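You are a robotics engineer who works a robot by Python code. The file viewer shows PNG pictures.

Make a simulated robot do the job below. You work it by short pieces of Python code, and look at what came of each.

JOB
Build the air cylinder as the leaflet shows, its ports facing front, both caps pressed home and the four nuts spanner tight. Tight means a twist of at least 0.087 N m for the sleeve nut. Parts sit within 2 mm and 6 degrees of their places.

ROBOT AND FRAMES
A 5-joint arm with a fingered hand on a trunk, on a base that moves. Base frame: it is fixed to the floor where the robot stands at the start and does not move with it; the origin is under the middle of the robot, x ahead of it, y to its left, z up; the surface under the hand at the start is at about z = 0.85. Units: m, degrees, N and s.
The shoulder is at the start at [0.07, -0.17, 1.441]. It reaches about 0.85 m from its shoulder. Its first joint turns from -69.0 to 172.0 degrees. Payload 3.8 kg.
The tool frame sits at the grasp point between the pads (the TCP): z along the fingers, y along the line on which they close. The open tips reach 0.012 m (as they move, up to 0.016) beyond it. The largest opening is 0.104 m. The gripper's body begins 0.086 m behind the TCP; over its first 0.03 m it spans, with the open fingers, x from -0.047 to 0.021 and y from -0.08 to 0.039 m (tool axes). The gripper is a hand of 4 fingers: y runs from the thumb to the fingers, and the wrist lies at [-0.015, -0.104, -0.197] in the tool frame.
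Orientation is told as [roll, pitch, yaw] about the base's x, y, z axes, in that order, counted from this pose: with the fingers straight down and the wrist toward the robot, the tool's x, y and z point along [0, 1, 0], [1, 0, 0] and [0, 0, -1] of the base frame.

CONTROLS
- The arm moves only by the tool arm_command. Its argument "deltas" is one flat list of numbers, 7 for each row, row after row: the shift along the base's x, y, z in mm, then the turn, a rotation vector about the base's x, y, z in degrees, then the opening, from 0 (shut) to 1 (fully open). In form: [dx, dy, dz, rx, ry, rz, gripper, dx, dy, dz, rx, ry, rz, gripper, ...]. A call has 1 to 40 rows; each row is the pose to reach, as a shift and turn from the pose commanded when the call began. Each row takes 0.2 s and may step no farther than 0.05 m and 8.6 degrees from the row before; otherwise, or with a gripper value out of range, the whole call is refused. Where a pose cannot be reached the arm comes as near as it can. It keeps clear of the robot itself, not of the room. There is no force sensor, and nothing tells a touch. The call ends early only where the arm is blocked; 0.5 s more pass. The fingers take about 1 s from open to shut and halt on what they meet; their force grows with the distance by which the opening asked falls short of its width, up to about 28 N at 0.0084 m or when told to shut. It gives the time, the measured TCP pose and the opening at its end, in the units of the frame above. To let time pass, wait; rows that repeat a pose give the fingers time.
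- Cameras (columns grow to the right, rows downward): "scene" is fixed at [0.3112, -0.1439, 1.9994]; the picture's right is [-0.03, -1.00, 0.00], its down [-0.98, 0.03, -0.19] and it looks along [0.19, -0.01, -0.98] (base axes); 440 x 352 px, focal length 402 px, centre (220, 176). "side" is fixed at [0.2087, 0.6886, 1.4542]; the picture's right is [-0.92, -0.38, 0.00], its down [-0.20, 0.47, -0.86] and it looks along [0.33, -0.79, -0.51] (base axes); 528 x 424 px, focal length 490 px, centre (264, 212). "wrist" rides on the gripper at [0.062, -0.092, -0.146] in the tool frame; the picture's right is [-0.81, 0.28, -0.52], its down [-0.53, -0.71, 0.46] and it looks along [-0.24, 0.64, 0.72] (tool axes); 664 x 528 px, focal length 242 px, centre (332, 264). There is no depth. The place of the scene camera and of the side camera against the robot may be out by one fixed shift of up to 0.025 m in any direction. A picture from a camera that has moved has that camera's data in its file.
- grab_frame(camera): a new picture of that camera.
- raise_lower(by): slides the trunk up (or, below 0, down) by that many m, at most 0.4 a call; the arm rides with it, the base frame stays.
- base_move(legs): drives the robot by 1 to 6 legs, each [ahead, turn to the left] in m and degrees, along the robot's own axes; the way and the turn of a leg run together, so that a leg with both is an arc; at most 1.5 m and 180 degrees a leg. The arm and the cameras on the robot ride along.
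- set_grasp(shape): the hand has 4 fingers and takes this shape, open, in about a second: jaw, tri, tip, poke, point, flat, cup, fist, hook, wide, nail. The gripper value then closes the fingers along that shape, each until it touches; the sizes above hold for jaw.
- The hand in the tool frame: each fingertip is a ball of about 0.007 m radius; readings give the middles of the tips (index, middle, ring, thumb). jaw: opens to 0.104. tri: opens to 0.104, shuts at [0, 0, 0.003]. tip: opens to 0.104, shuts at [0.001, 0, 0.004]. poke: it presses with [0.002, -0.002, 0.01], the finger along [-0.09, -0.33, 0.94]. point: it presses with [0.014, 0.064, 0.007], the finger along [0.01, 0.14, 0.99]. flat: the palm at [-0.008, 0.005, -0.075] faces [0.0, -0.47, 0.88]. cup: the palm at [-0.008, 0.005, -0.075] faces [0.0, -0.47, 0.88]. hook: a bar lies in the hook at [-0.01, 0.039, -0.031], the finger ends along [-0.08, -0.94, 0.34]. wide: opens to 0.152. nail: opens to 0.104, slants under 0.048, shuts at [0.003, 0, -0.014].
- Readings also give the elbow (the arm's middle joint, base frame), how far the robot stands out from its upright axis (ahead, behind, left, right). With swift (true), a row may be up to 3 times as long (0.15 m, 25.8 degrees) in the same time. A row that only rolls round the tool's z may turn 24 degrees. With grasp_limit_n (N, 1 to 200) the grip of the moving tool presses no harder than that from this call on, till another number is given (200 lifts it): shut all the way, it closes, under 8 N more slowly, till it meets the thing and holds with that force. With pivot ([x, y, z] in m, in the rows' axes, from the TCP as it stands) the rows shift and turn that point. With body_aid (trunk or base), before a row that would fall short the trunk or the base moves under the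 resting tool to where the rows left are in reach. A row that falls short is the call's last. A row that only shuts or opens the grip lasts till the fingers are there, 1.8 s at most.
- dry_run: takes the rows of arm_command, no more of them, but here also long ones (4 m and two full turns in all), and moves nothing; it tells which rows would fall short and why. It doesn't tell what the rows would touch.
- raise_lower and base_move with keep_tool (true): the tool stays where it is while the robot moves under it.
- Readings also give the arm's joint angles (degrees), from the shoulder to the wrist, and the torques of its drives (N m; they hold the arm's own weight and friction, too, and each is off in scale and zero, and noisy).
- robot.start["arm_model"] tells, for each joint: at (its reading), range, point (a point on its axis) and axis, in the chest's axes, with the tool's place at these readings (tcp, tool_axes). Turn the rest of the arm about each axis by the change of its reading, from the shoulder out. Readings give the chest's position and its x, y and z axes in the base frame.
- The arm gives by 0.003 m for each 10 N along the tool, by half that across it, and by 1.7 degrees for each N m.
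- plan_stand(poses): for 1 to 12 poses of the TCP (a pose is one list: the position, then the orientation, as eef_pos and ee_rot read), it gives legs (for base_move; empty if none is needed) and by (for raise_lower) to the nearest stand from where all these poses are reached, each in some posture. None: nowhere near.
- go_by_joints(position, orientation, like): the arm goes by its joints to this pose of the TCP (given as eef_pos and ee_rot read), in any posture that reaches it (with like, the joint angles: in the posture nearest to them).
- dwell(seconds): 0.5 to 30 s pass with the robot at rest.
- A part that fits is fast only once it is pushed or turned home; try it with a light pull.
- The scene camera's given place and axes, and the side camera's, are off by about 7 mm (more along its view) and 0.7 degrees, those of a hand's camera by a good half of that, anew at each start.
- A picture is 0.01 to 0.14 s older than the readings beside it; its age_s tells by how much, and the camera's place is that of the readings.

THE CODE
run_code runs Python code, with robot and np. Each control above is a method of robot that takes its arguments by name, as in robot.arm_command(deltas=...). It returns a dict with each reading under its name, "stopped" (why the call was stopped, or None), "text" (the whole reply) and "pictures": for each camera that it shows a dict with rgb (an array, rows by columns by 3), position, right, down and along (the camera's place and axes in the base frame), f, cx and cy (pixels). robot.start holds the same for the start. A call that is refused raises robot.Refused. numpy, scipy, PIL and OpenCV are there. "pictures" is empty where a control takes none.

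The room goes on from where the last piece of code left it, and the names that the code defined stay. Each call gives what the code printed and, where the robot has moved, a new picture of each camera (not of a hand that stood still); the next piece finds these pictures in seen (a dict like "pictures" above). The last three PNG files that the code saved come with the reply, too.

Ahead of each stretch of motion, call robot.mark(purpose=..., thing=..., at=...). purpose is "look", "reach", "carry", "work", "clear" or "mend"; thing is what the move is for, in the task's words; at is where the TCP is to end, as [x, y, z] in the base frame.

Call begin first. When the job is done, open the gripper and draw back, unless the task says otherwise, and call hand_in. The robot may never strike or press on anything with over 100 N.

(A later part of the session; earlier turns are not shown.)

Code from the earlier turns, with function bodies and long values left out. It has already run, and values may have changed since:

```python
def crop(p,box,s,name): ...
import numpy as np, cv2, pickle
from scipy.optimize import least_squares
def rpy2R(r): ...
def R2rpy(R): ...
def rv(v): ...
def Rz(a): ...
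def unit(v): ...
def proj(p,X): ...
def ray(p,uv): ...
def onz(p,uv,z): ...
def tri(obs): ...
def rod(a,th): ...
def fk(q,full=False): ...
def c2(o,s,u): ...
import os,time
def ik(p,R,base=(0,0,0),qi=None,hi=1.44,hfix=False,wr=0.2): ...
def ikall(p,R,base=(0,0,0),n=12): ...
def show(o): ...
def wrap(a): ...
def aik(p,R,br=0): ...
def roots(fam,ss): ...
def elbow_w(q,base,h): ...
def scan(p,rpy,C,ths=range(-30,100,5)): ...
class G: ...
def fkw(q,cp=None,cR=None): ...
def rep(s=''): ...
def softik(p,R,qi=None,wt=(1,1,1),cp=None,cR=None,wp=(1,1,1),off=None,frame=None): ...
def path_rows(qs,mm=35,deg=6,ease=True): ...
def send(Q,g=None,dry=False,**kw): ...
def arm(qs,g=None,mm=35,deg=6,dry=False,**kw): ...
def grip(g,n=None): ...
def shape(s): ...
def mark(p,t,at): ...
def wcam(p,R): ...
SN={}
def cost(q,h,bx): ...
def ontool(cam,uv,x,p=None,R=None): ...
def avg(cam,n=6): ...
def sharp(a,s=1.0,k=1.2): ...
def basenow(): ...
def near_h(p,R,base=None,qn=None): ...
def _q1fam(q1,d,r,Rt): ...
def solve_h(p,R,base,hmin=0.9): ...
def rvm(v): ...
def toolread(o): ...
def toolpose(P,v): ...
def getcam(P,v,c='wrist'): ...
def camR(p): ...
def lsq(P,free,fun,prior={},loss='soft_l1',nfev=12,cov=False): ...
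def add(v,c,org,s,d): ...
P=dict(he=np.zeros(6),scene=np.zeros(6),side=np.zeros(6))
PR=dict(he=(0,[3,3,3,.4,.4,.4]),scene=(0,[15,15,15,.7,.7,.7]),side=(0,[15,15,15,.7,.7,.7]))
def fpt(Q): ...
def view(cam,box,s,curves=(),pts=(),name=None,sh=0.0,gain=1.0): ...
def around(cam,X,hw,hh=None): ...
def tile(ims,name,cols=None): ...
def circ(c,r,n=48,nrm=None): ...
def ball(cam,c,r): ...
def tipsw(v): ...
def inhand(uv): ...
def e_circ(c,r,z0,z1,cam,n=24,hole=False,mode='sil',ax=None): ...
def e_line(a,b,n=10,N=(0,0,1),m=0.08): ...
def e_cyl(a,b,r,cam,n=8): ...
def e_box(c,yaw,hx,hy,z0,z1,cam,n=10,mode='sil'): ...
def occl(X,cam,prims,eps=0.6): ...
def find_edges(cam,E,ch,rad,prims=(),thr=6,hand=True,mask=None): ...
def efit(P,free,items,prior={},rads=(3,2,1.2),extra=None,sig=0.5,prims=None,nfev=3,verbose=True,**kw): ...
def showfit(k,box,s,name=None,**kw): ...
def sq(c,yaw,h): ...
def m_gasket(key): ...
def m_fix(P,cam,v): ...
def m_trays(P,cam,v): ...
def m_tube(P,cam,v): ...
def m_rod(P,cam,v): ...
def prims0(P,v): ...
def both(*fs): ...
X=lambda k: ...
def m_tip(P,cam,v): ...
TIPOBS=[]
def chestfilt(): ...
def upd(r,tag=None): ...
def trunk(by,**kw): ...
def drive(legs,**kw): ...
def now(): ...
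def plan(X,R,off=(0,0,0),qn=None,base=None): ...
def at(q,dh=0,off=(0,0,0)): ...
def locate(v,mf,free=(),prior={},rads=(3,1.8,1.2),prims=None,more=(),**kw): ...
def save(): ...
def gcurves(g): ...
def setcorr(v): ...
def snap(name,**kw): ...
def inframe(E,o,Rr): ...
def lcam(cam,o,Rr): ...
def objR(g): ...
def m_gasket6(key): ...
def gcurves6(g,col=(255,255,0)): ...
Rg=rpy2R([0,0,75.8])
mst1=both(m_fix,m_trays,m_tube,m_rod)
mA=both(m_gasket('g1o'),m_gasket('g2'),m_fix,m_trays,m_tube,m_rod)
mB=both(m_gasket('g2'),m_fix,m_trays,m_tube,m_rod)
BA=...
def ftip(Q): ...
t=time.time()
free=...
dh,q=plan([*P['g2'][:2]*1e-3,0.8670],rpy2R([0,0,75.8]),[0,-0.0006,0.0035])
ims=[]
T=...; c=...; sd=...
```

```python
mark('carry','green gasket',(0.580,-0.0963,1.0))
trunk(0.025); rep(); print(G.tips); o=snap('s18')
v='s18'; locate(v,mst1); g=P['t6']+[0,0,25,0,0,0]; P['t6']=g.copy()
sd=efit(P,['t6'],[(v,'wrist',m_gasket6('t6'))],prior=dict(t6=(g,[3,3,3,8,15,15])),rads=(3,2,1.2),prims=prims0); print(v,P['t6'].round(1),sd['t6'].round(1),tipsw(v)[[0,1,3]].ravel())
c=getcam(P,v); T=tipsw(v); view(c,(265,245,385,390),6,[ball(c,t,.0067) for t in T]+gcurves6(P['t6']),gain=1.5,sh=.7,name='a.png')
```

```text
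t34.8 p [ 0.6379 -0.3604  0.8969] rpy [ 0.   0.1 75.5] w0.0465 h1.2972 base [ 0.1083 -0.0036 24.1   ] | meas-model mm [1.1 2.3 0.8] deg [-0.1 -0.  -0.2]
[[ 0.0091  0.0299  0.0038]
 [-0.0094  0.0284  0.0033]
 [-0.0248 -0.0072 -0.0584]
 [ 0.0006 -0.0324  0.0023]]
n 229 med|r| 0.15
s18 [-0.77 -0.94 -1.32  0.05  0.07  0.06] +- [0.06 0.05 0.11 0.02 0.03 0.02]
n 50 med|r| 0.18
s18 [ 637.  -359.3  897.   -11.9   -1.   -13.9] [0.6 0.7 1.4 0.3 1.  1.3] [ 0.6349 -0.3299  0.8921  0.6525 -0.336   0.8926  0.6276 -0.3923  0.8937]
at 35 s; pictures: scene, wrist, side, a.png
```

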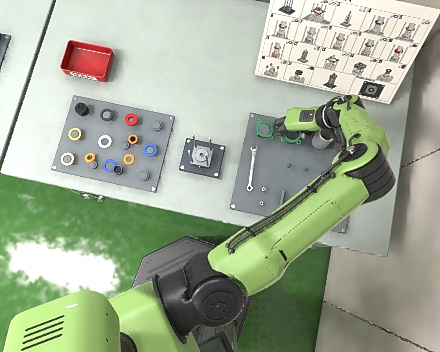

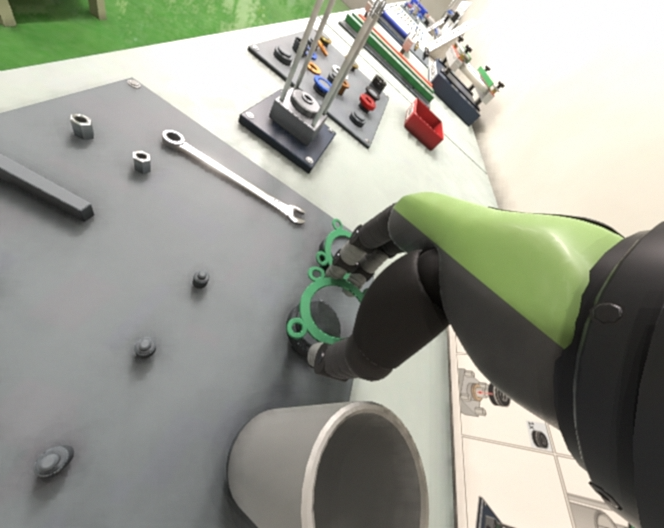

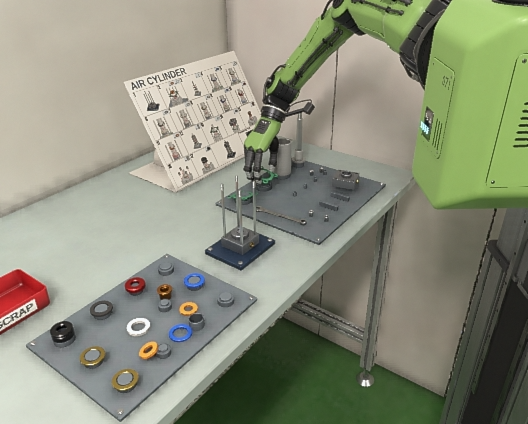

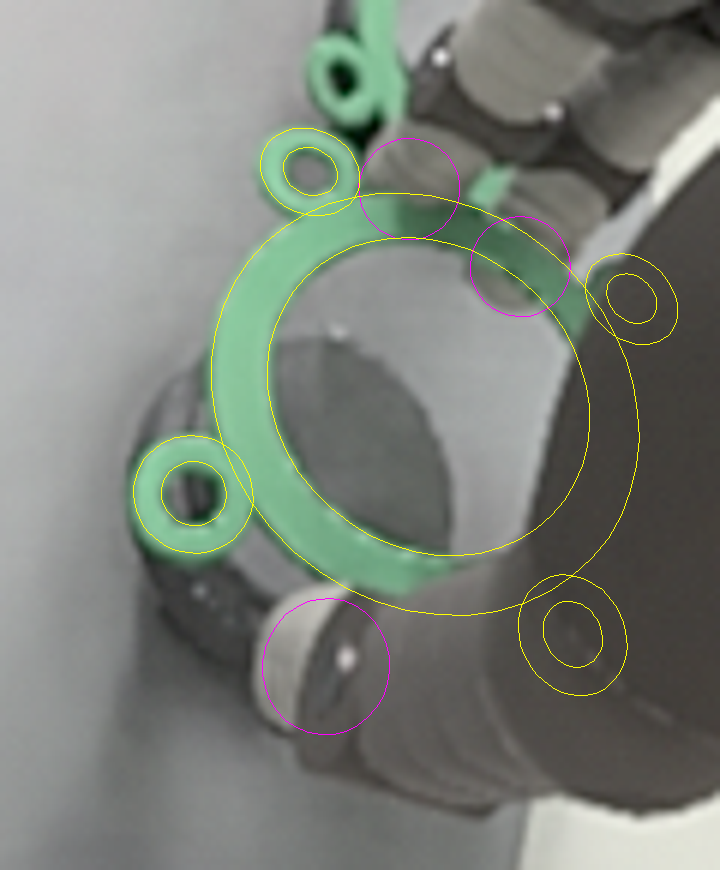

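```python
def heldfit(v,g,mf,key='t6',pr=[3,3,3,8,15,15],rads=(3,2,1.2),more=(),**kw):
    P[key]=np.array(g,float).copy()
    sd=efit(P,[key],[(v,'wrist',mf)]+list(more),prior={key:(np.array(g,float).copy(),pr)},rads=rads,prims=G.prims,**kw); print(v,P[key].round(1),'+-',sd[key].round(1)); return P[key]
mark('mend','green gasket',G.p)
upd(robot.dwell(seconds=2)); rep(); print(G.tips); o=snap('s19')
v='s19'; locate(v,mst1); heldfit(v,P['t6'],m_gasket6('t6')); print(tipsw(v)[[0,1,3]].ravel())
c=getcam(P,v); T=tipsw(v); view(c,(265,245,385,390),6,[ball(c,t,.0067) for t in T]+gcurves6(P['t6']),gain=1.5,sh=.7,name='a.png')
```

```text
t36.8 p [ 0.6379 -0.3609  0.8949] rpy [ 0.1  0.1 75.4] w0.0465 h1.2972 base [ 0.1083 -0.0036 24.1   ] | meas-model mm [ 1.1  1.8 -1.2] deg [-0.1  0.1 -0.3]
[[ 0.0091  0.0299  0.0038]
 [-0.0094  0.0284  0.0033]
 [-0.0248 -0.0072 -0.0584]
 [ 0.0006 -0.0324  0.0023]]
n 228 med|r| 0.14
s19 [-1.07 -0.53  0.46  0.05 -0.01  0.1 ] +- [0.07 0.05 0.11 0.02 0.03 0.02]
n 49 med|r| 0.16
s19 [ 637.2 -359.6  896.6  -11.8   -0.8  -14.3] +- [0.6 0.7 1.4 0.3 1.1 1.4]
[ 0.6351 -0.3302  0.8916  0.6526 -0.3363  0.8921  0.6277 -0.3926  0.8932]
at 37 s; pictures: scene, wrist, side, a.png
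```

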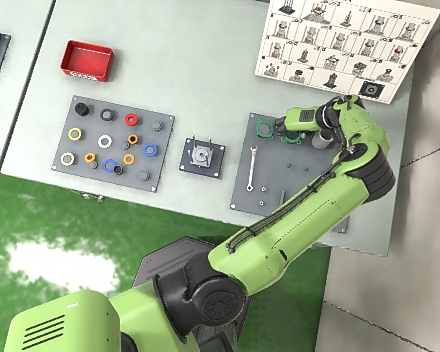

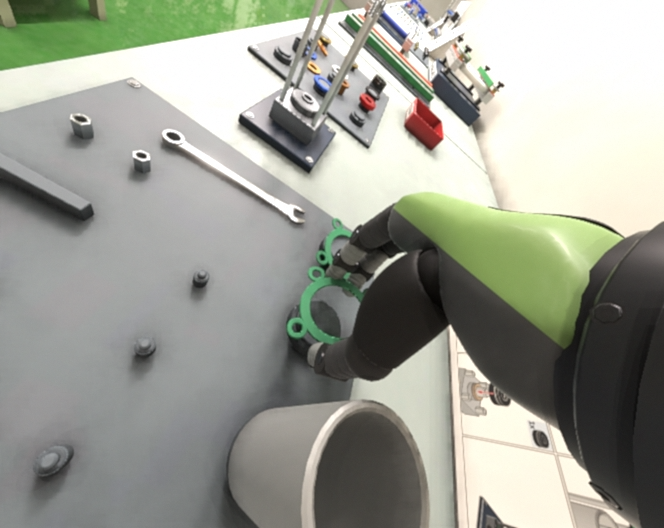

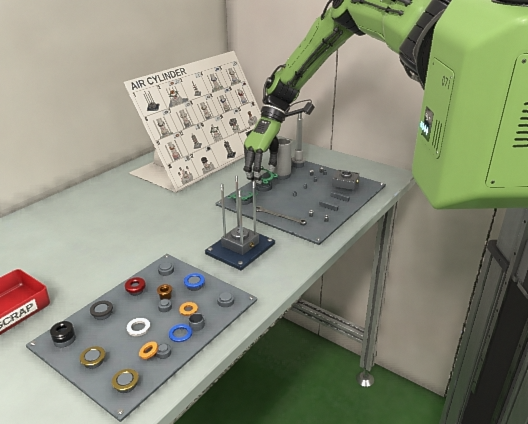

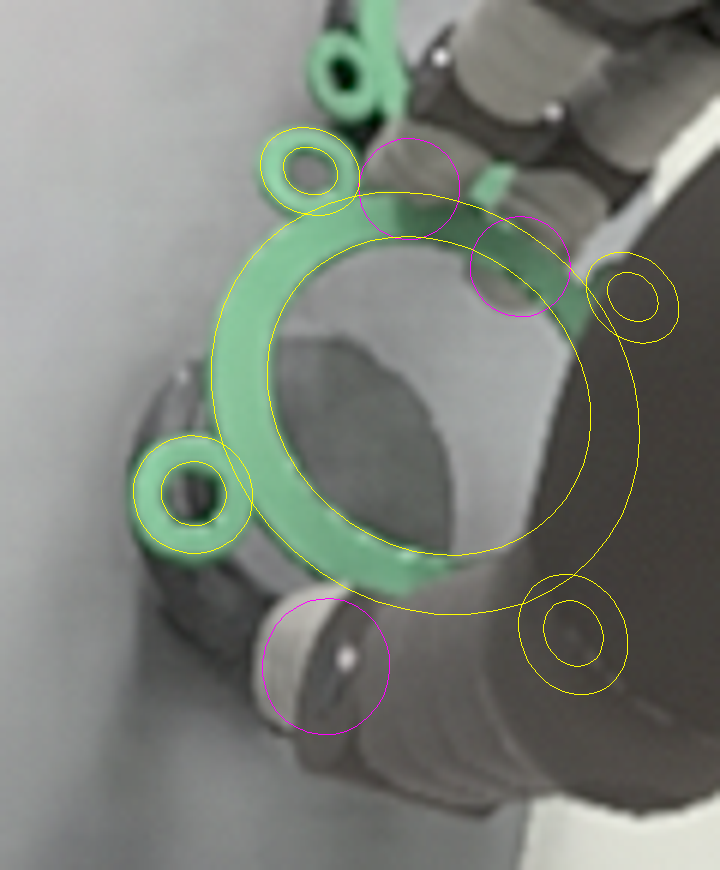

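```python
lib11=r'''
def inhand_T(v,g):
    p,R=toolpose(P,v); return R.T@(np.array(g[:3])*1e-3-p),R.T@objR(g)
def heldpose(v):
    p,R=toolpose(P,v); o=(p+R@G.ho)*1e3; Rr=R@G.hR; z=Rr[:,2]; ax_=np.cross([0,0,1],z); s=np.linalg.norm(ax_); t=ax_/(s+1e-12)*np.degrees(np.arctan2(s,z[2]))
    Y=rvm(t).T@Rr; return np.r_[o,np.degrees(np.arctan2(Y[1,0],Y[0,0])),t[:2]]
def planobj(X,yaw,tilt=(0,0),**kw):
    return plan(np.array(X)*1e-3,objR([0,0,0,yaw,*tilt])@G.hR.T,G.ho,**kw)
def prpath(Q,dh=0,off=(0,0,0),k=1):
    for q in Q[::k]: print(np.round(at(q,dh,off)*1e3),np.round(R2rpy(G.dR@fkw(q)[1])))
'''
exec(lib11); open('lib11.py','w').write(lib11)
setcorr('s19'); G.ho,G.hR=inhand_T('s19',P['t6']); print(G.ho,heldpose('s19'))
dh,q=planobj([*P['fx'][:2],1030],P['fx'][2]); print(dh,q)
prpath(path_rows([q]),dh,G.ho)
```

```text
corr mm [-0.35  1.25 -0.67] deg [ 0.01  0.11 -0.25]
[-0.0002  0.002  -0.0012] [ 637.1714 -359.5754  896.6423  -11.8244   -0.8245  -14.2596]
0.07020090184578986 [-50.3703 121.8374 110.9825  19.8622  89.3672]
[ 640. -346.  968.] [ 1. -0. 75.]
[ 644. -318.  972.] [ 2. -0. 75.]
[ 646. -285.  978.] [ 4. -1. 75.]
[ 644. -252.  984.] [ 5. -1. 75.]
[ 640. -219.  991.] [ 7. -0. 75.]
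[ 631. -187.  999.] [ 9.  0. 74.]
[ 620. -157. 1008.] [10.  1. 74.]
[ 604. -129. 1018.] [12.  1. 74.]
[ 588. -106. 1026.] [14.  2. 74.]
[ 580.  -96. 1030.] [14.  3. 74.]
at 37 s; pictures: none, as the robot has not moved
```

```python
mark('carry','green gasket',at(q,dh-0.02))
trunk(0.10); arm(q); rep(); snap('s20'); trunk(dh-0.10-0.005); rep(); print(G.tips); o=snap('s21')
mst2=both(m_fix,m_trays)
ims=[]
for v in ('s20','s21'):
    locate(v,mst2); g=heldpose(v); print(g); heldfit(v,g,m_gasket6('t6'))
    c=getcam(P,v); ims.append(view(c,(200,215,390,420),3.6,gcurves6(P['t6']),[np.array([[*e,P['fr'][2]] for e in sq(P['fx'],P['fx'][2],22.5)])*1e-3],gain=1.3,sh=.7))
tile(ims,'a.png')
c=getcam(P,'s21','side'); view(c,around(c,P['t6'][:3]*1e-3,35,30),14,gcurves6(P['t6']),name='b.png',sh=.7)
```

```text
t41.0 p [ 0.5793 -0.0983  1.0584] rpy [13.9  2.9 73.8] w0.0463 h1.3972 base [ 0.1083 -0.0036 24.1   ] | meas-model mm [-0.1  1.  -1.1] deg [-0.2 -0.1 -0. ]
 t42.0 p [ 0.5806 -0.0982  1.0253] rpy [13.8  2.8 73.8] w0.0463 h1.3624 base [ 0.1083 -0.0036 24.1   ] | meas-model mm [1.2 1.1 0.6] deg [-0.1 -0.3 -0. ]
[[ 0.0091  0.0299  0.0038]
 [-0.0094  0.0284  0.0033]
 [-0.0248 -0.0072 -0.0584]
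 [-0.0007 -0.0312  0.0033]]
n 160 med|r| 0.16
s20 [-0.07 -0.62  0.52  0.02 -0.14 -0.05] +- [0.17 0.18 0.28 0.05 0.06 0.03]
[ 579.9669  -96.8041 1059.7336  -13.8932   -0.2451   -0.4192]
n 51 med|r| 0.16
s20 [ 579.9  -97.3 1061.   -13.8   -1.6   -0.6] +- [0.2 0.6 1.4 0.2 0.9 1.2]
n 158 med|r| 0.19
s21 [-0.74 -1.18  0.28 -0.01 -0.09 -0.07] +- [0.13 0.15 0.26 0.05 0.05 0.03]
[ 579.9633  -96.732  1026.3706  -13.8775   -0.148    -0.4672]
n 51 med|r| 0.16
s21 [ 580.1  -96.8 1026.3  -13.9   -0.9    0.2] +- [0.3 0.7 1.4 0.2 1.  1.2]
at 42 s; pictures: scene, wrist, side, a.png, b.png
```

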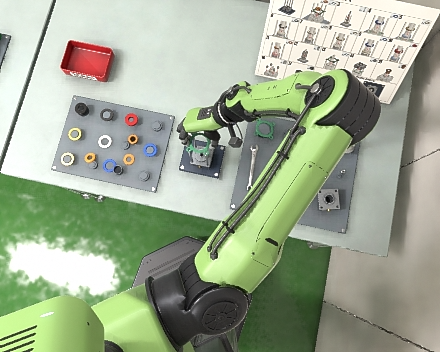

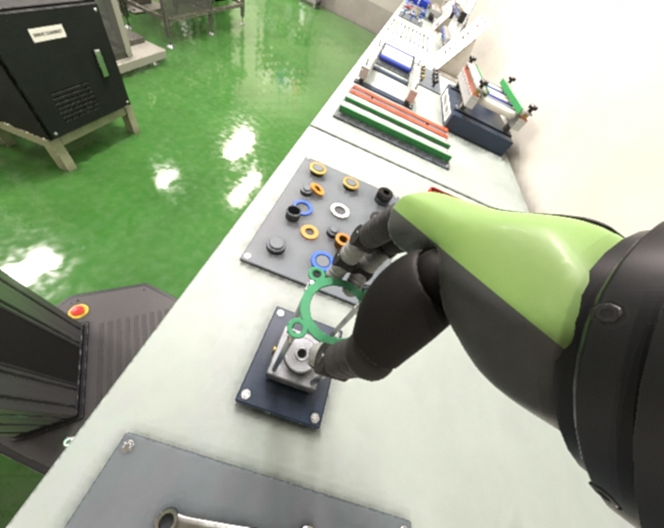

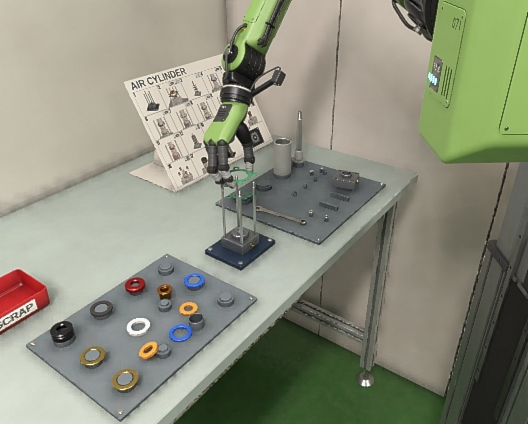

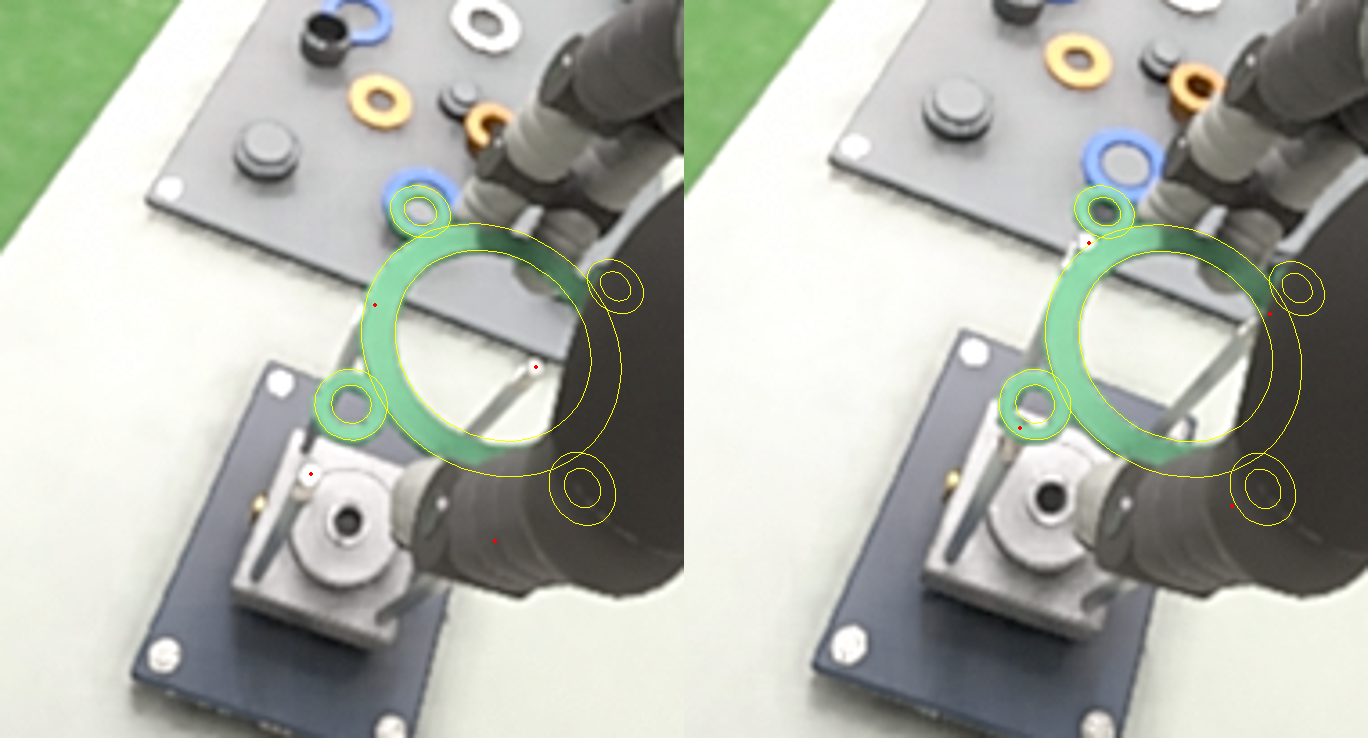

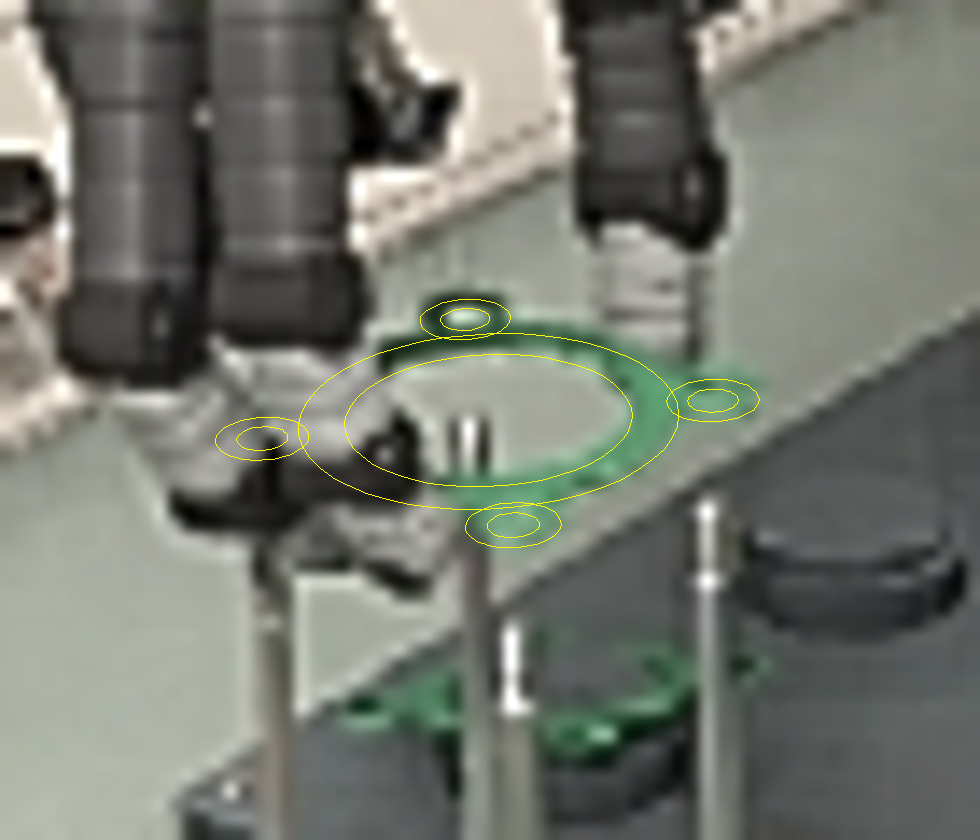

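```python
lib12=r'''
def m_held(mf0,key='ih'):
    """mf0(P,localcam,v) gives edges in the object frame; P[key]=(x,y,z mm in tool frame, rotvec deg on top of G.hR0)"""
    def f(P,cam,v):
        p,R=toolpose(P,v); x=P[key]; o=p*1e3+R@x[:3]; Rr=R@rvm(x[3:])@G.hR0
        return [(inframe(E,o,Rr),ch) for E,ch in mf0(P,lcam(cam,o,Rr),v)]
    return f
def sethold(key='ih'): G.ho=P[key][:3]*1e-3; G.hR=rvm(P[key][3:])@G.hR0
def starthold(key='ih'): G.hR0=G.hR.copy(); P[key]=np.r_[G.ho*1e3,0,0,0]; PR[key]=(P[key].copy(),[3,3,3,6,6,6])
_g0=m_gasket('tmp')
def l_gasket(P,cam,v): return _g0(dict(tmp=np.zeros(4),gd=P['gd']),cam,v)
def m_fix(P,cam,v):
    f=P['fx']; hs,rr,zt=P['fr']; hx,hy,zp,hb,zb=P['fb']; rs,zs=P['fs']; o=[]; lo=SN[v].get('fixlo',0)
    for e in sq(f,f[2],hs): o.append((e_cyl([*e,zb+8],[*e,zt-16],rr,cam,10),None))
    o+=[(e_box(f,f[2],hx,hy,P['zT'],zp,cam,10),'dark')]
    if not SN[v].get('built'): o+=[(e_box(f,f[2],hb,hb,zp,zb,cam,6,'near'),'lum'),(e_circ(f,rs,zb,zs,cam,24,mode='near'),'lum')]
    return o
'''
exec(lib12); open('lib12.py','w').write(lib12)
G.ho,G.hR=inhand_T('s21',P['t6']); starthold()
mh=m_held(l_gasket); mst2=both(m_fix,m_trays); mst1=both(m_fix,m_trays,m_tube,m_rod)
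TOP=[('s5','wrist',3,c2((100,0),5,(940,118))),('s5','wrist',1,c2((100,0),5,(1045,106))),('s5','wrist',0,c2((100,0),5,(1163,408))),('s20','wrist',2,c2((200,215),3.6,(311,474))),('s20','wrist',0,c2((200,215),3.6,(536,367)))]
for i,e in enumerate(sq(P['fx'],P['fx'][2],22.5)): print(i,e)
TOP[0]=('s5','wrist',2,TOP[0][3])
def ftop(Q): 
    e=sq(Q['fx'],Q['fx'][2],Q['fr'][0]); return np.concatenate([(proj(getcam(Q,v,c),np.r_[e[i],Q['fr'][2]]*1e-3)-u)/0.5 for v,c,i,u in TOP])
BA=[('s0','wrist',mA),('s2','wrist',mA),('s3','wrist',mA),('s5','wrist',mA),('s6','wrist',mA),('s7','wrist',mA),('s12','wrist',mB),('s14','wrist',mB),('s15','wrist',mB),('s19','wrist',both(mst1,mh)),('s20','wrist',both(mst2,mh)),('s21','wrist',both(mst2,mh)),('s0','scene',mA),('s0','side',mA),('s20','side',mh),('s21','side',mh),('s21','scene',mh),('s20','scene',mh)]
def fex(Q): return np.r_[ftip(Q),ftop(Q),(toolpose(Q,'s20')[0]-toolpose(Q,'s21')[0]-(SN['s20']['cp']-SN['s21']['cp'])*[0,0,1])/2e-4]
t=time.time()
free=['ih','g1o','g2','gd','fx','fr','fb','fs','zT','zt','rt','lt','tube','rod','he','scene','side']+['v_'+b[0] for b in BA if b[1]=='wrist']
sd=efit(P,free,BA,prior=dict(PR,rod=(P['rod'].copy(),[3,3,2,.1])),prims=prims0,rads=(1.5,1.2),nfev=2,extra=fex,sig=0.7)
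print(time.time()-t)
for k in free: print(k,np.round(P[k],2),end=' ')
sethold(); print(sd['he'],sd['ih'],heldpose('s21'),ftop(P).round(1))
c=getcam(P,'s21','side'); g=heldpose('s21'); view(c,around(c,g[:3]*1e-3,25,22),16,gcurves6(g),[np.array([[*e,P['fr'][2]] for e in sq(P['fx'],P['fx'][2],22.5)])*1e-3],name='b.png',sh=.7)
c=getcam(P,'s21','scene'); view(c,around(c,g[:3]*1e-3,22,22),16,gcurves6(g),name='c.png',sh=.7)
```

```text
0 [607.3668 -79.906 ]
1 [563.7191 -68.9569]
2 [ 552.77   -112.6045]
3 [ 596.4177 -123.5536]
n 4505 med|r| 0.16
57.23530650138855
ih [ 0.04  1.18 -2.55  0.73 -0.3   0.16] g1o [ 657.47 -279.91  870.34  -14.09] g2 [ 636.74 -362.3   870.22  -14.16] gd [26.69 20.14  6.5   3.54 22.48  0.67] fx [580.27 -95.8  -14.08] fr [  22.41    2.71 1009.72] fb [ 49.6   59.76 861.34  28.   885.3 ] fs [ 18.11 894.64] zT 851.58 zt 857.2 rt [ 531.25 -372.66  -14.16  149.83  170.4 ] lt [636.45 167.49 -14.13 119.58 159.59] tube [ 615.96 -444.77   23.42   19.86  957.42] rod [ 596.45 -522.47    7.82 1018.3 ] he [-0.38  4.08  7.38 -0.56  0.25  0.24] scene [-9.23 -1.62 15.56  0.29  0.11 -0.04] side [-8.2  -8.8   0.85  0.05 -0.51 -0.15] v_s0 [-0.57  0.   -0.06  0.09  0.04  0.04] v_s2 [-0.12 -0.2   0.39  0.02 -0.03  0.05] v_s3 [ 0.36  0.44 -0.02 -0.01 -0.03 -0.06] v_s5 [ 0.14  0.02  0.04  0.01  0.01 -0.28] v_s6 [ 0.08 -0.11 -0.58  0.08 -0.02  0.06] v_s7 [ 0.59  0.3  -0.26 -0.01  0.01  0.05] v_s12 [0.7  0.46 0.18 0.01 0.07 0.04] v_s14 [ 0.02 -0.05  0.38 -0.06  0.04  0.05] v_s15 [ 0.03  0.47 -0.67  0.   -0.14  0.12] v_s19 [-0.86 -0.44  0.3   0.04 -0.02  0.09] v_s20 [ 0.27 -0.12  0.55 -0.01 -0.08 -0.04] v_s21 [-0.4  -0.68 -0.07 -0.02 -0.02 -0.05] [0.2553 0.2745 0.3607 0.0374 0.0356 0.059 ] [0.2425 0.3599 0.5221 0.3514 0.5745 0.1986] [ 580.14    -96.9438 1027.4317  -13.85     -1.7131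    0.2031] [ 1.8  4.1  0.3  0.6  0.8 -0.  -0.4  0.6 -1.5  1.2]
at 42 s; pictures: b.png, c.png
```

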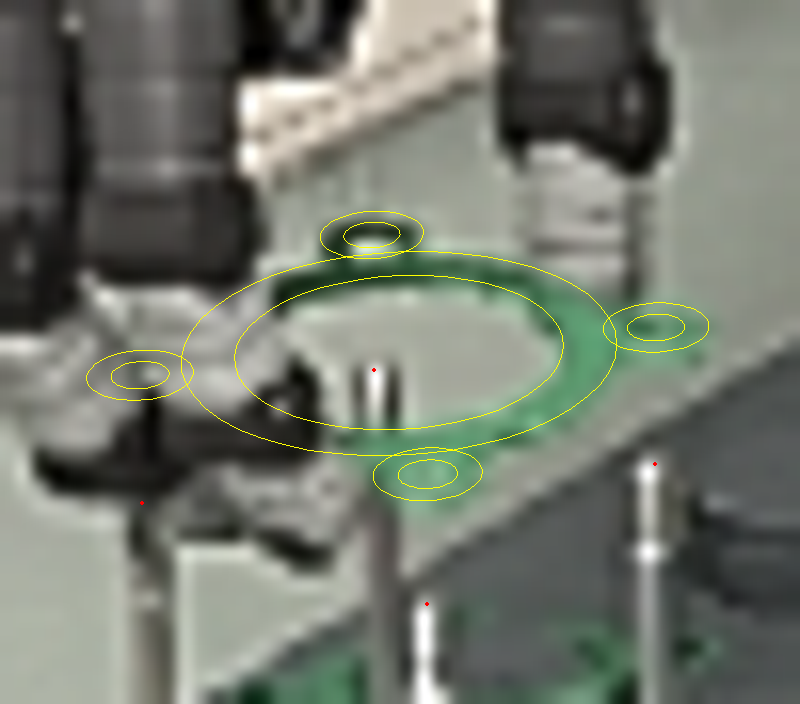

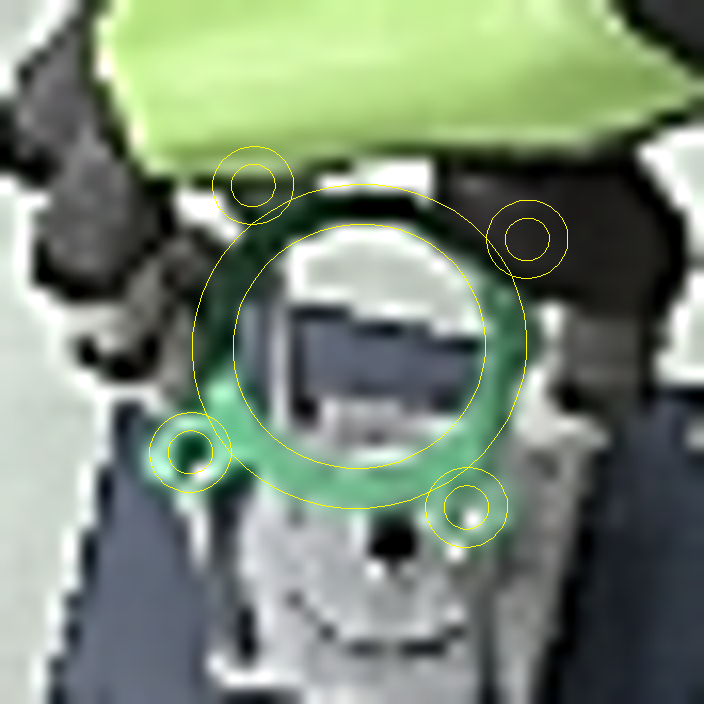

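```python
setcorr('s21')
dh,q=planobj([P['fx'][0],P['fx'][1]-0.15,1014],P['fx'][2],(-0.5,0)); print(dh,q-G.q,at(q,0,G.ho))
assert -0.025<dh<-0.005
send(np.array([q])); trunk(dh); rep(); o=snap('s22')
v='s22'; locate(v,mst2); g=heldpose(v); print(g)
c=getcam(P,v); view(c,(270,250,380,380),8,gcurves6(g),[np.array([[*e,P['fr'][2]] for e in sq(P['fx'],P['fx'][2],22.5)])*1e-3],gain=0.8,sh=.7,name='a.png')
```

```text
corr mm [-0.15  1.3   0.35] deg [-0.15 -0.29 -0.02]
-0.016196541863266134 [ 0.6917 -1.2028  0.1091  0.4362 -0.4893] [ 0.5803 -0.0959  1.0302]
 t43.6 p [ 0.5786 -0.0991  1.012 ] rpy [14.   1.5 73.3] w0.0463 h1.3462 base [ 0.1083 -0.0036 24.1   ] | meas-model mm [-0.9 -0.8  0.8] deg [-0.  -0.2 -0.3]
n 148 med|r| 0.16
s22 [ 0.27  0.03 -0.31  0.02 -0.06  0.06] +- [0.12 0.14 0.25 0.05 0.06 0.03]
[ 580.0027  -96.9635 1013.8846  -14.1978   -0.398     0.1107]
at 44 s; pictures: scene, wrist, side, a.png
```

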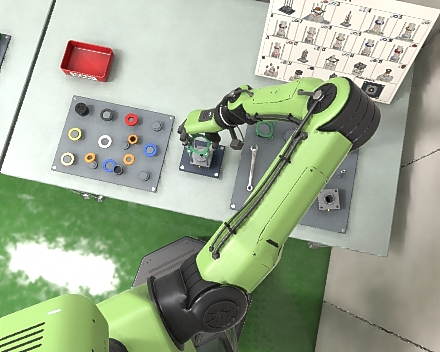

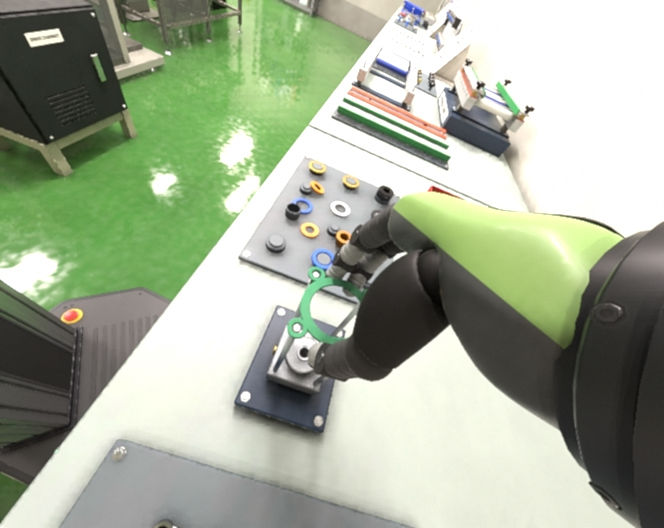

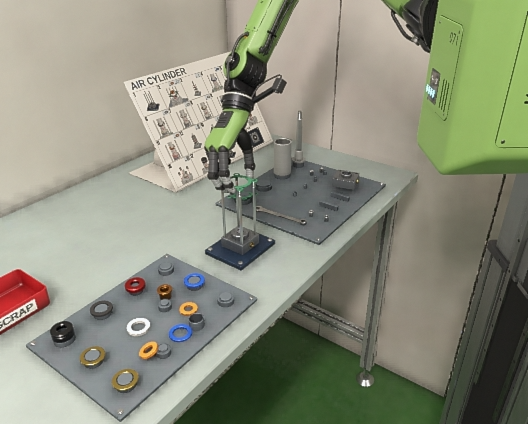

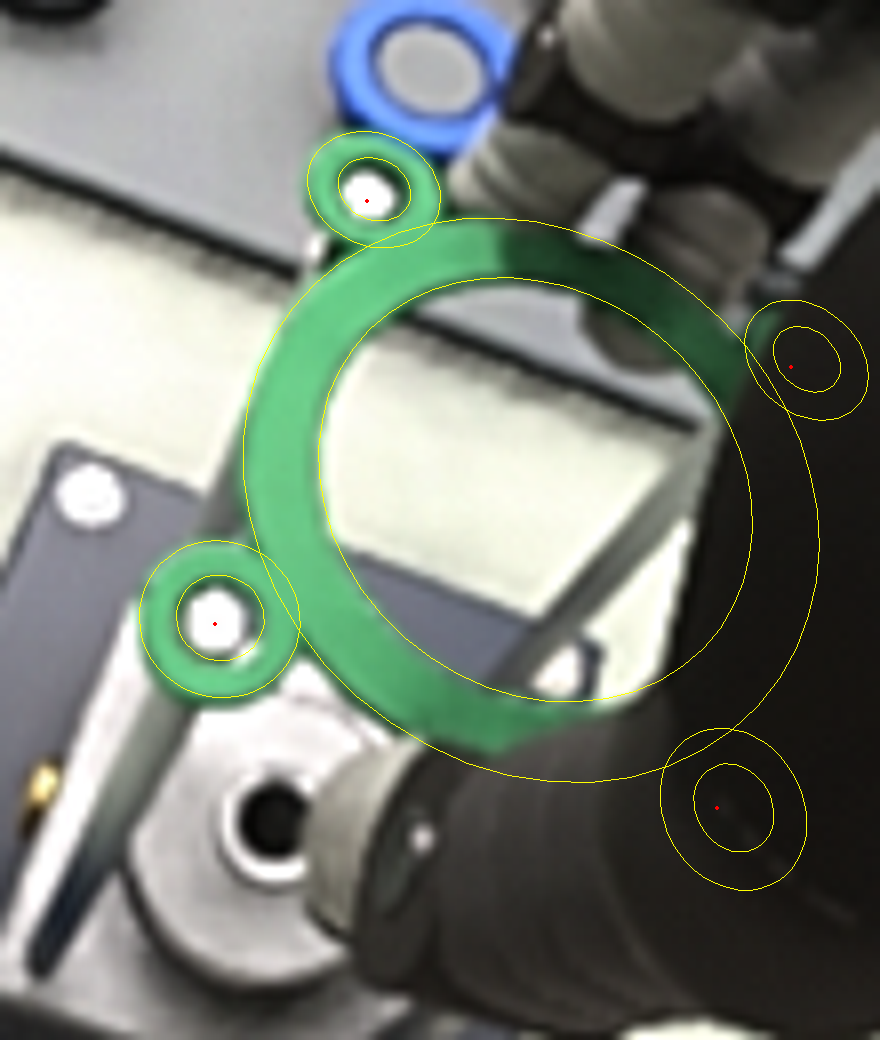

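```python
setcorr('s22')
dh,q=planobj([P['fx'][0],P['fx'][1]+0.1,1010.5],P['fx'][2],(-0.4,0.1)); print(dh,q-G.q,at(q,0,G.ho))
assert -0.008<dh<0
send(np.array([q])); trunk(dh); rep(); o=snap('s23')
v='s23'; locate(v,mst2); g=heldpose(v); print(g)
c=getcam(P,v); view(c,(270,250,380,380),8,gcurves6(g),[np.array([[*e,P['fr'][2]] for e in sq(P['fx'],P['fx'][2],22.5)])*1e-3],gain=0.8,sh=.7,name='a.png')
```

```text
corr mm [-0.41  0.3   0.23] deg [-0.05 -0.18 -0.14]
-0.005043293557406514 [0.2085 0.2471 0.107  0.0595 0.2017] [ 0.5803 -0.0957  1.0155]
 t44.8 p [ 0.5794 -0.0973  1.0082] rpy [14.1  1.5 73.3] w0.0463 h1.3411 base [ 0.1083 -0.0036 24.1   ] | meas-model mm [-0.3 -0.3  0.4] deg [ 0.  -0.1 -0.4]
n 146 med|r| 0.14
s23 [-0.45  0.12 -0.31  0.02 -0.06  0.07] +- [0.12 0.14 0.24 0.05 0.06 0.03]
[ 580.07    -96.0098 1010.6349  -14.221    -0.3783    0.1375]
at 45 s; pictures: scene, wrist, side, a.png
```

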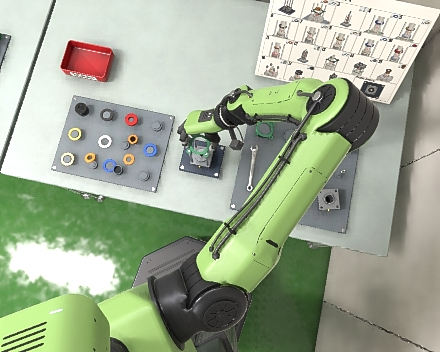

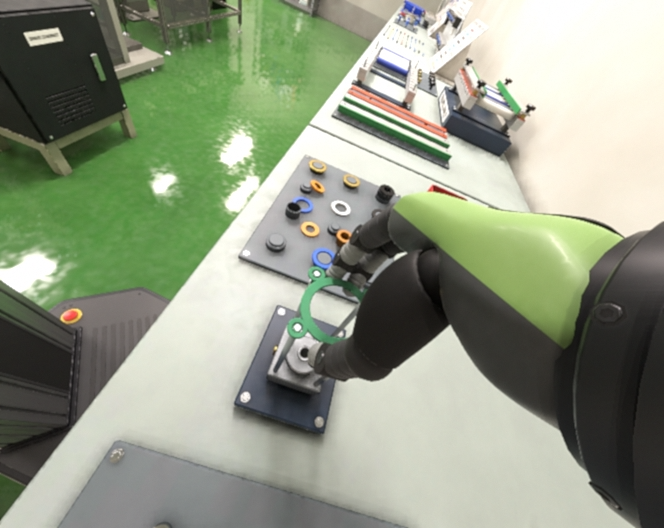

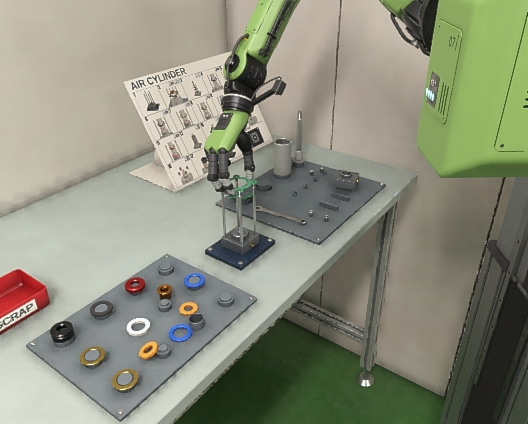

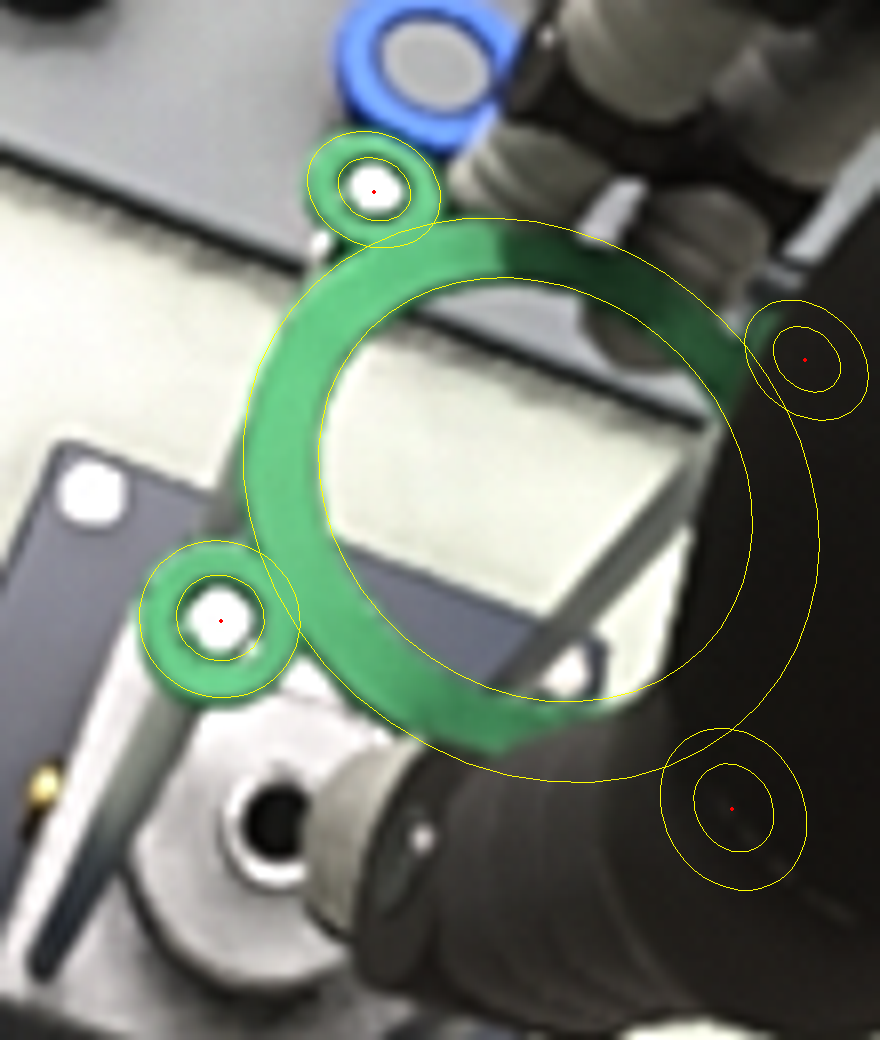

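```python
trunk(-0.017); rep(); print(G.tips); o=snap('s24')
v='s24'; locate(v,mst2); g=heldpose(v); print(g); heldfit(v,g,m_gasket6('t6'))
c=getcam(P,v); i1=view(c,(270,250,380,380),6,gcurves6(g),gain=0.8,sh=.7)
c=getcam(P,v,'side'); i2=view(c,around(c,g[:3]*1e-3,27,32),12,sh=.7); tile([i1,i2],'a.png')
```

```text
t45.7 p [ 0.5784 -0.0977  0.9903] rpy [14.1  1.5 73.4] w0.0463 h1.3241 base [ 0.1083 -0.0036 24.1   ] | meas-model mm [-1.3 -0.7 -0.5] deg [ 0.  -0.1 -0.3]
[[ 0.0091  0.0299  0.0038]
 [-0.0094  0.0284  0.0033]
 [-0.0248 -0.0072 -0.0584]
 [-0.0007 -0.0312  0.0033]]
n 142 med|r| 0.14
s24 [ 0.26  0.12 -0.13 -0.05 -0.05 -0.03] +- [0.1  0.13 0.24 0.04 0.05 0.03]
[580.1607 -95.5689 993.1029 -14.2043  -0.414    0.2077]
n 37 med|r| 0.18
s24 [580.1 -95.7 993.5 -14.3  -0.6  -0.4] +- [0.3 0.7 1.4 0.3 1.1 1.3]
at 46 s; pictures: scene, wrist, side, a.png
```

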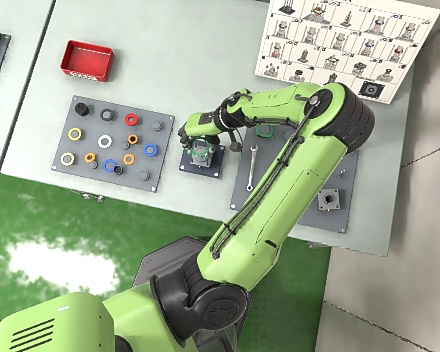

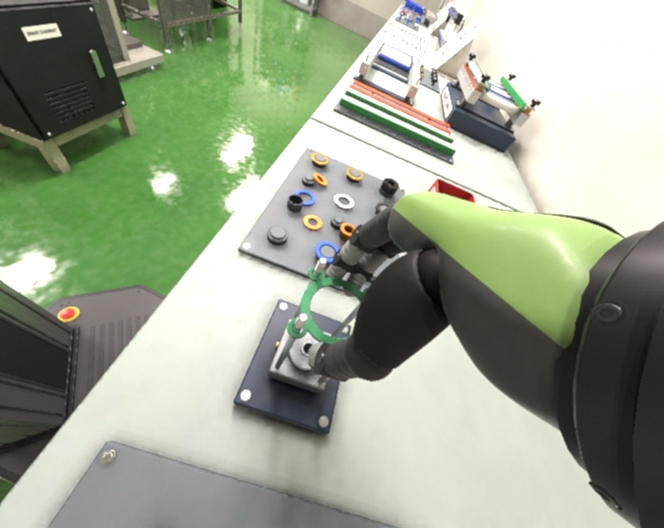

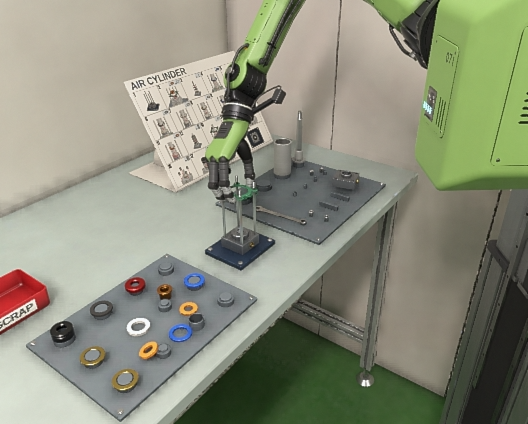

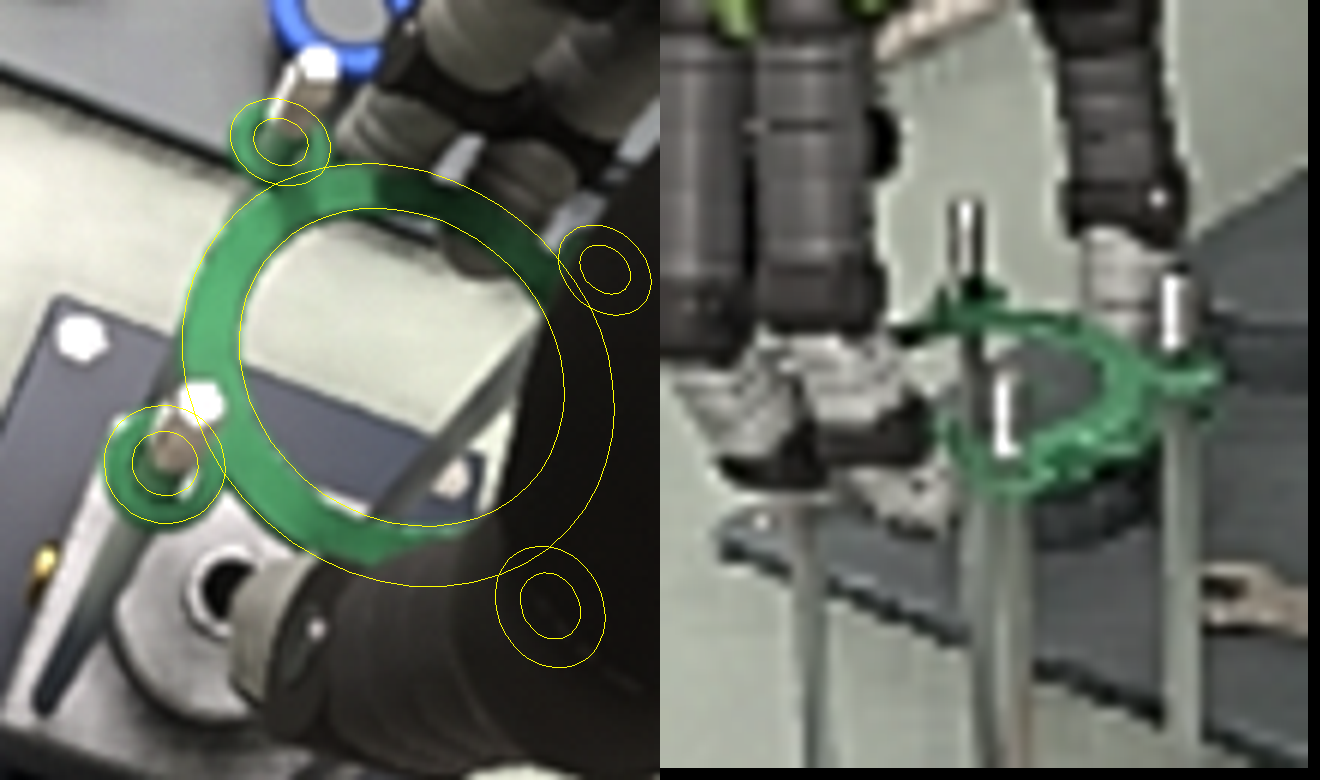

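```python
mark('clear','green gasket',G.p)
grip(0.68,200); rep(); o=snap('s25')
v='s25'; locate(v,mst2)
c=getcam(P,v); i1=view(c,(235,250,380,420),4.5,gain=1,sh=.7)
c=getcam(P,v,'side'); i2=view(c,(205,165,285,275),7,sh=.7); tile([i1,i2],'a.png')
```

```text
t46.9 p [ 0.5784 -0.0979  0.99  ] rpy [14.1  1.5 73.4] w0.0694 h1.3241 base [ 0.1083 -0.0036 24.1   ] | meas-model mm [-1.3 -0.8 -0.8] deg [ 0.  -0.1 -0.3]
n 140 med|r| 0.16
s25 [-0.17  0.02  0.16 -0.   -0.12 -0.02] +- [0.11 0.13 0.24 0.05 0.06 0.03]
at 47 s; pictures: scene, wrist, side, a.png
```

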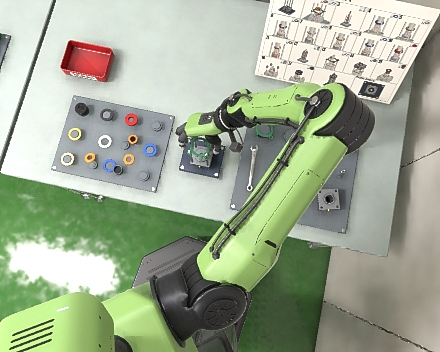

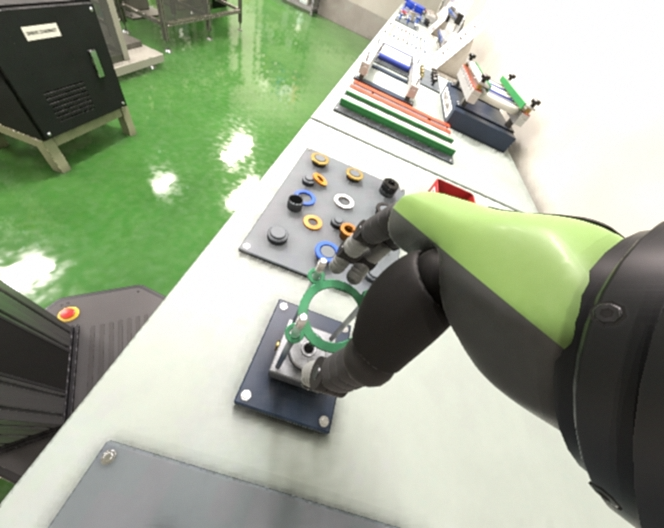

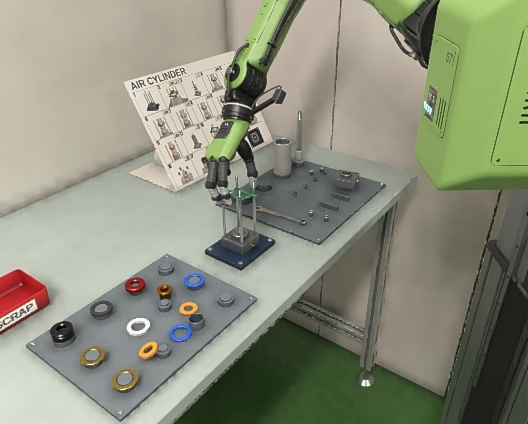

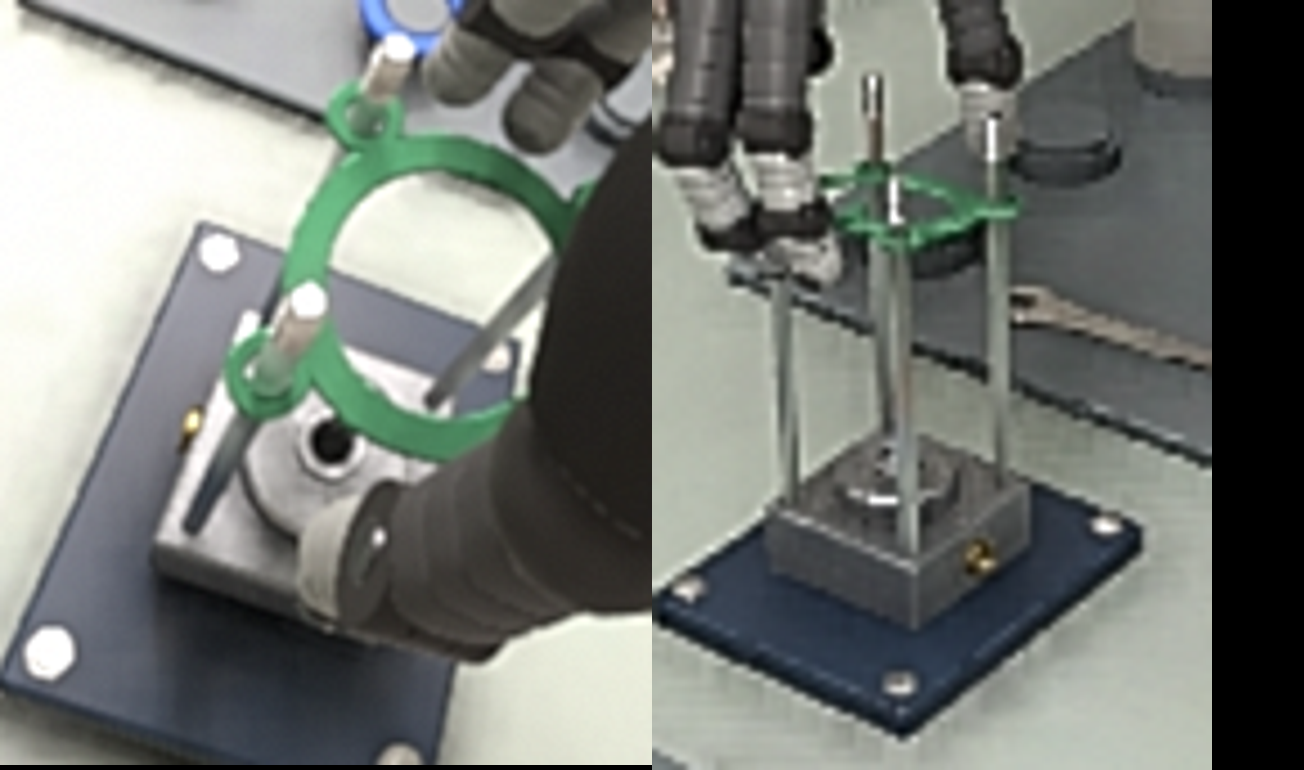

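```python
g=heldfit('s25',[580.2,-95.8,988,-14.1,3,-8],m_gasket6('t6'),pr=[.6,.6,6,.7,15,15],rads=(4,3,2,1.2),more=[('s25','side',m_gasket6('t6'))])
def ears(g): return np.array([objR(g)@[*e,0]+g[:3] for e in sq((0,0),0,22.5)])
print('BL FL FR BR',ears(g).round(1)); print(tipsw('s25')*1e3)
c=getcam(P,'s25'); i1=view(c,(270,250,380,370),6,gcurves6(g),sh=.7)
c=getcam(P,'s25','side'); i2=view(c,(205,165,265,215),12,gcurves6(g),sh=.7); tile([i1,i2],'a.png')
```

```text
n 82 med|r| 0.22
s25 [579.9 -96.  986.7 -14.6  11.9  -3.9] +- [0.1 0.1 0.3 0.3 0.5 0.8]
BL FL FR BR [[ 607.1  -80.4  991.9]
 [ 563.6  -69.   991.3]
 [ 552.6 -111.6  981.6]
 [ 596.1 -123.   982.1]]
[[ 581.9855  -52.9254  988.1686]
 [ 598.3624  -59.7872  984.2035]
 [ 613.8631 -113.2791 1039.3633]
 [ 566.3011 -138.1162  988.3427]]
at 47 s; pictures: a.png
```

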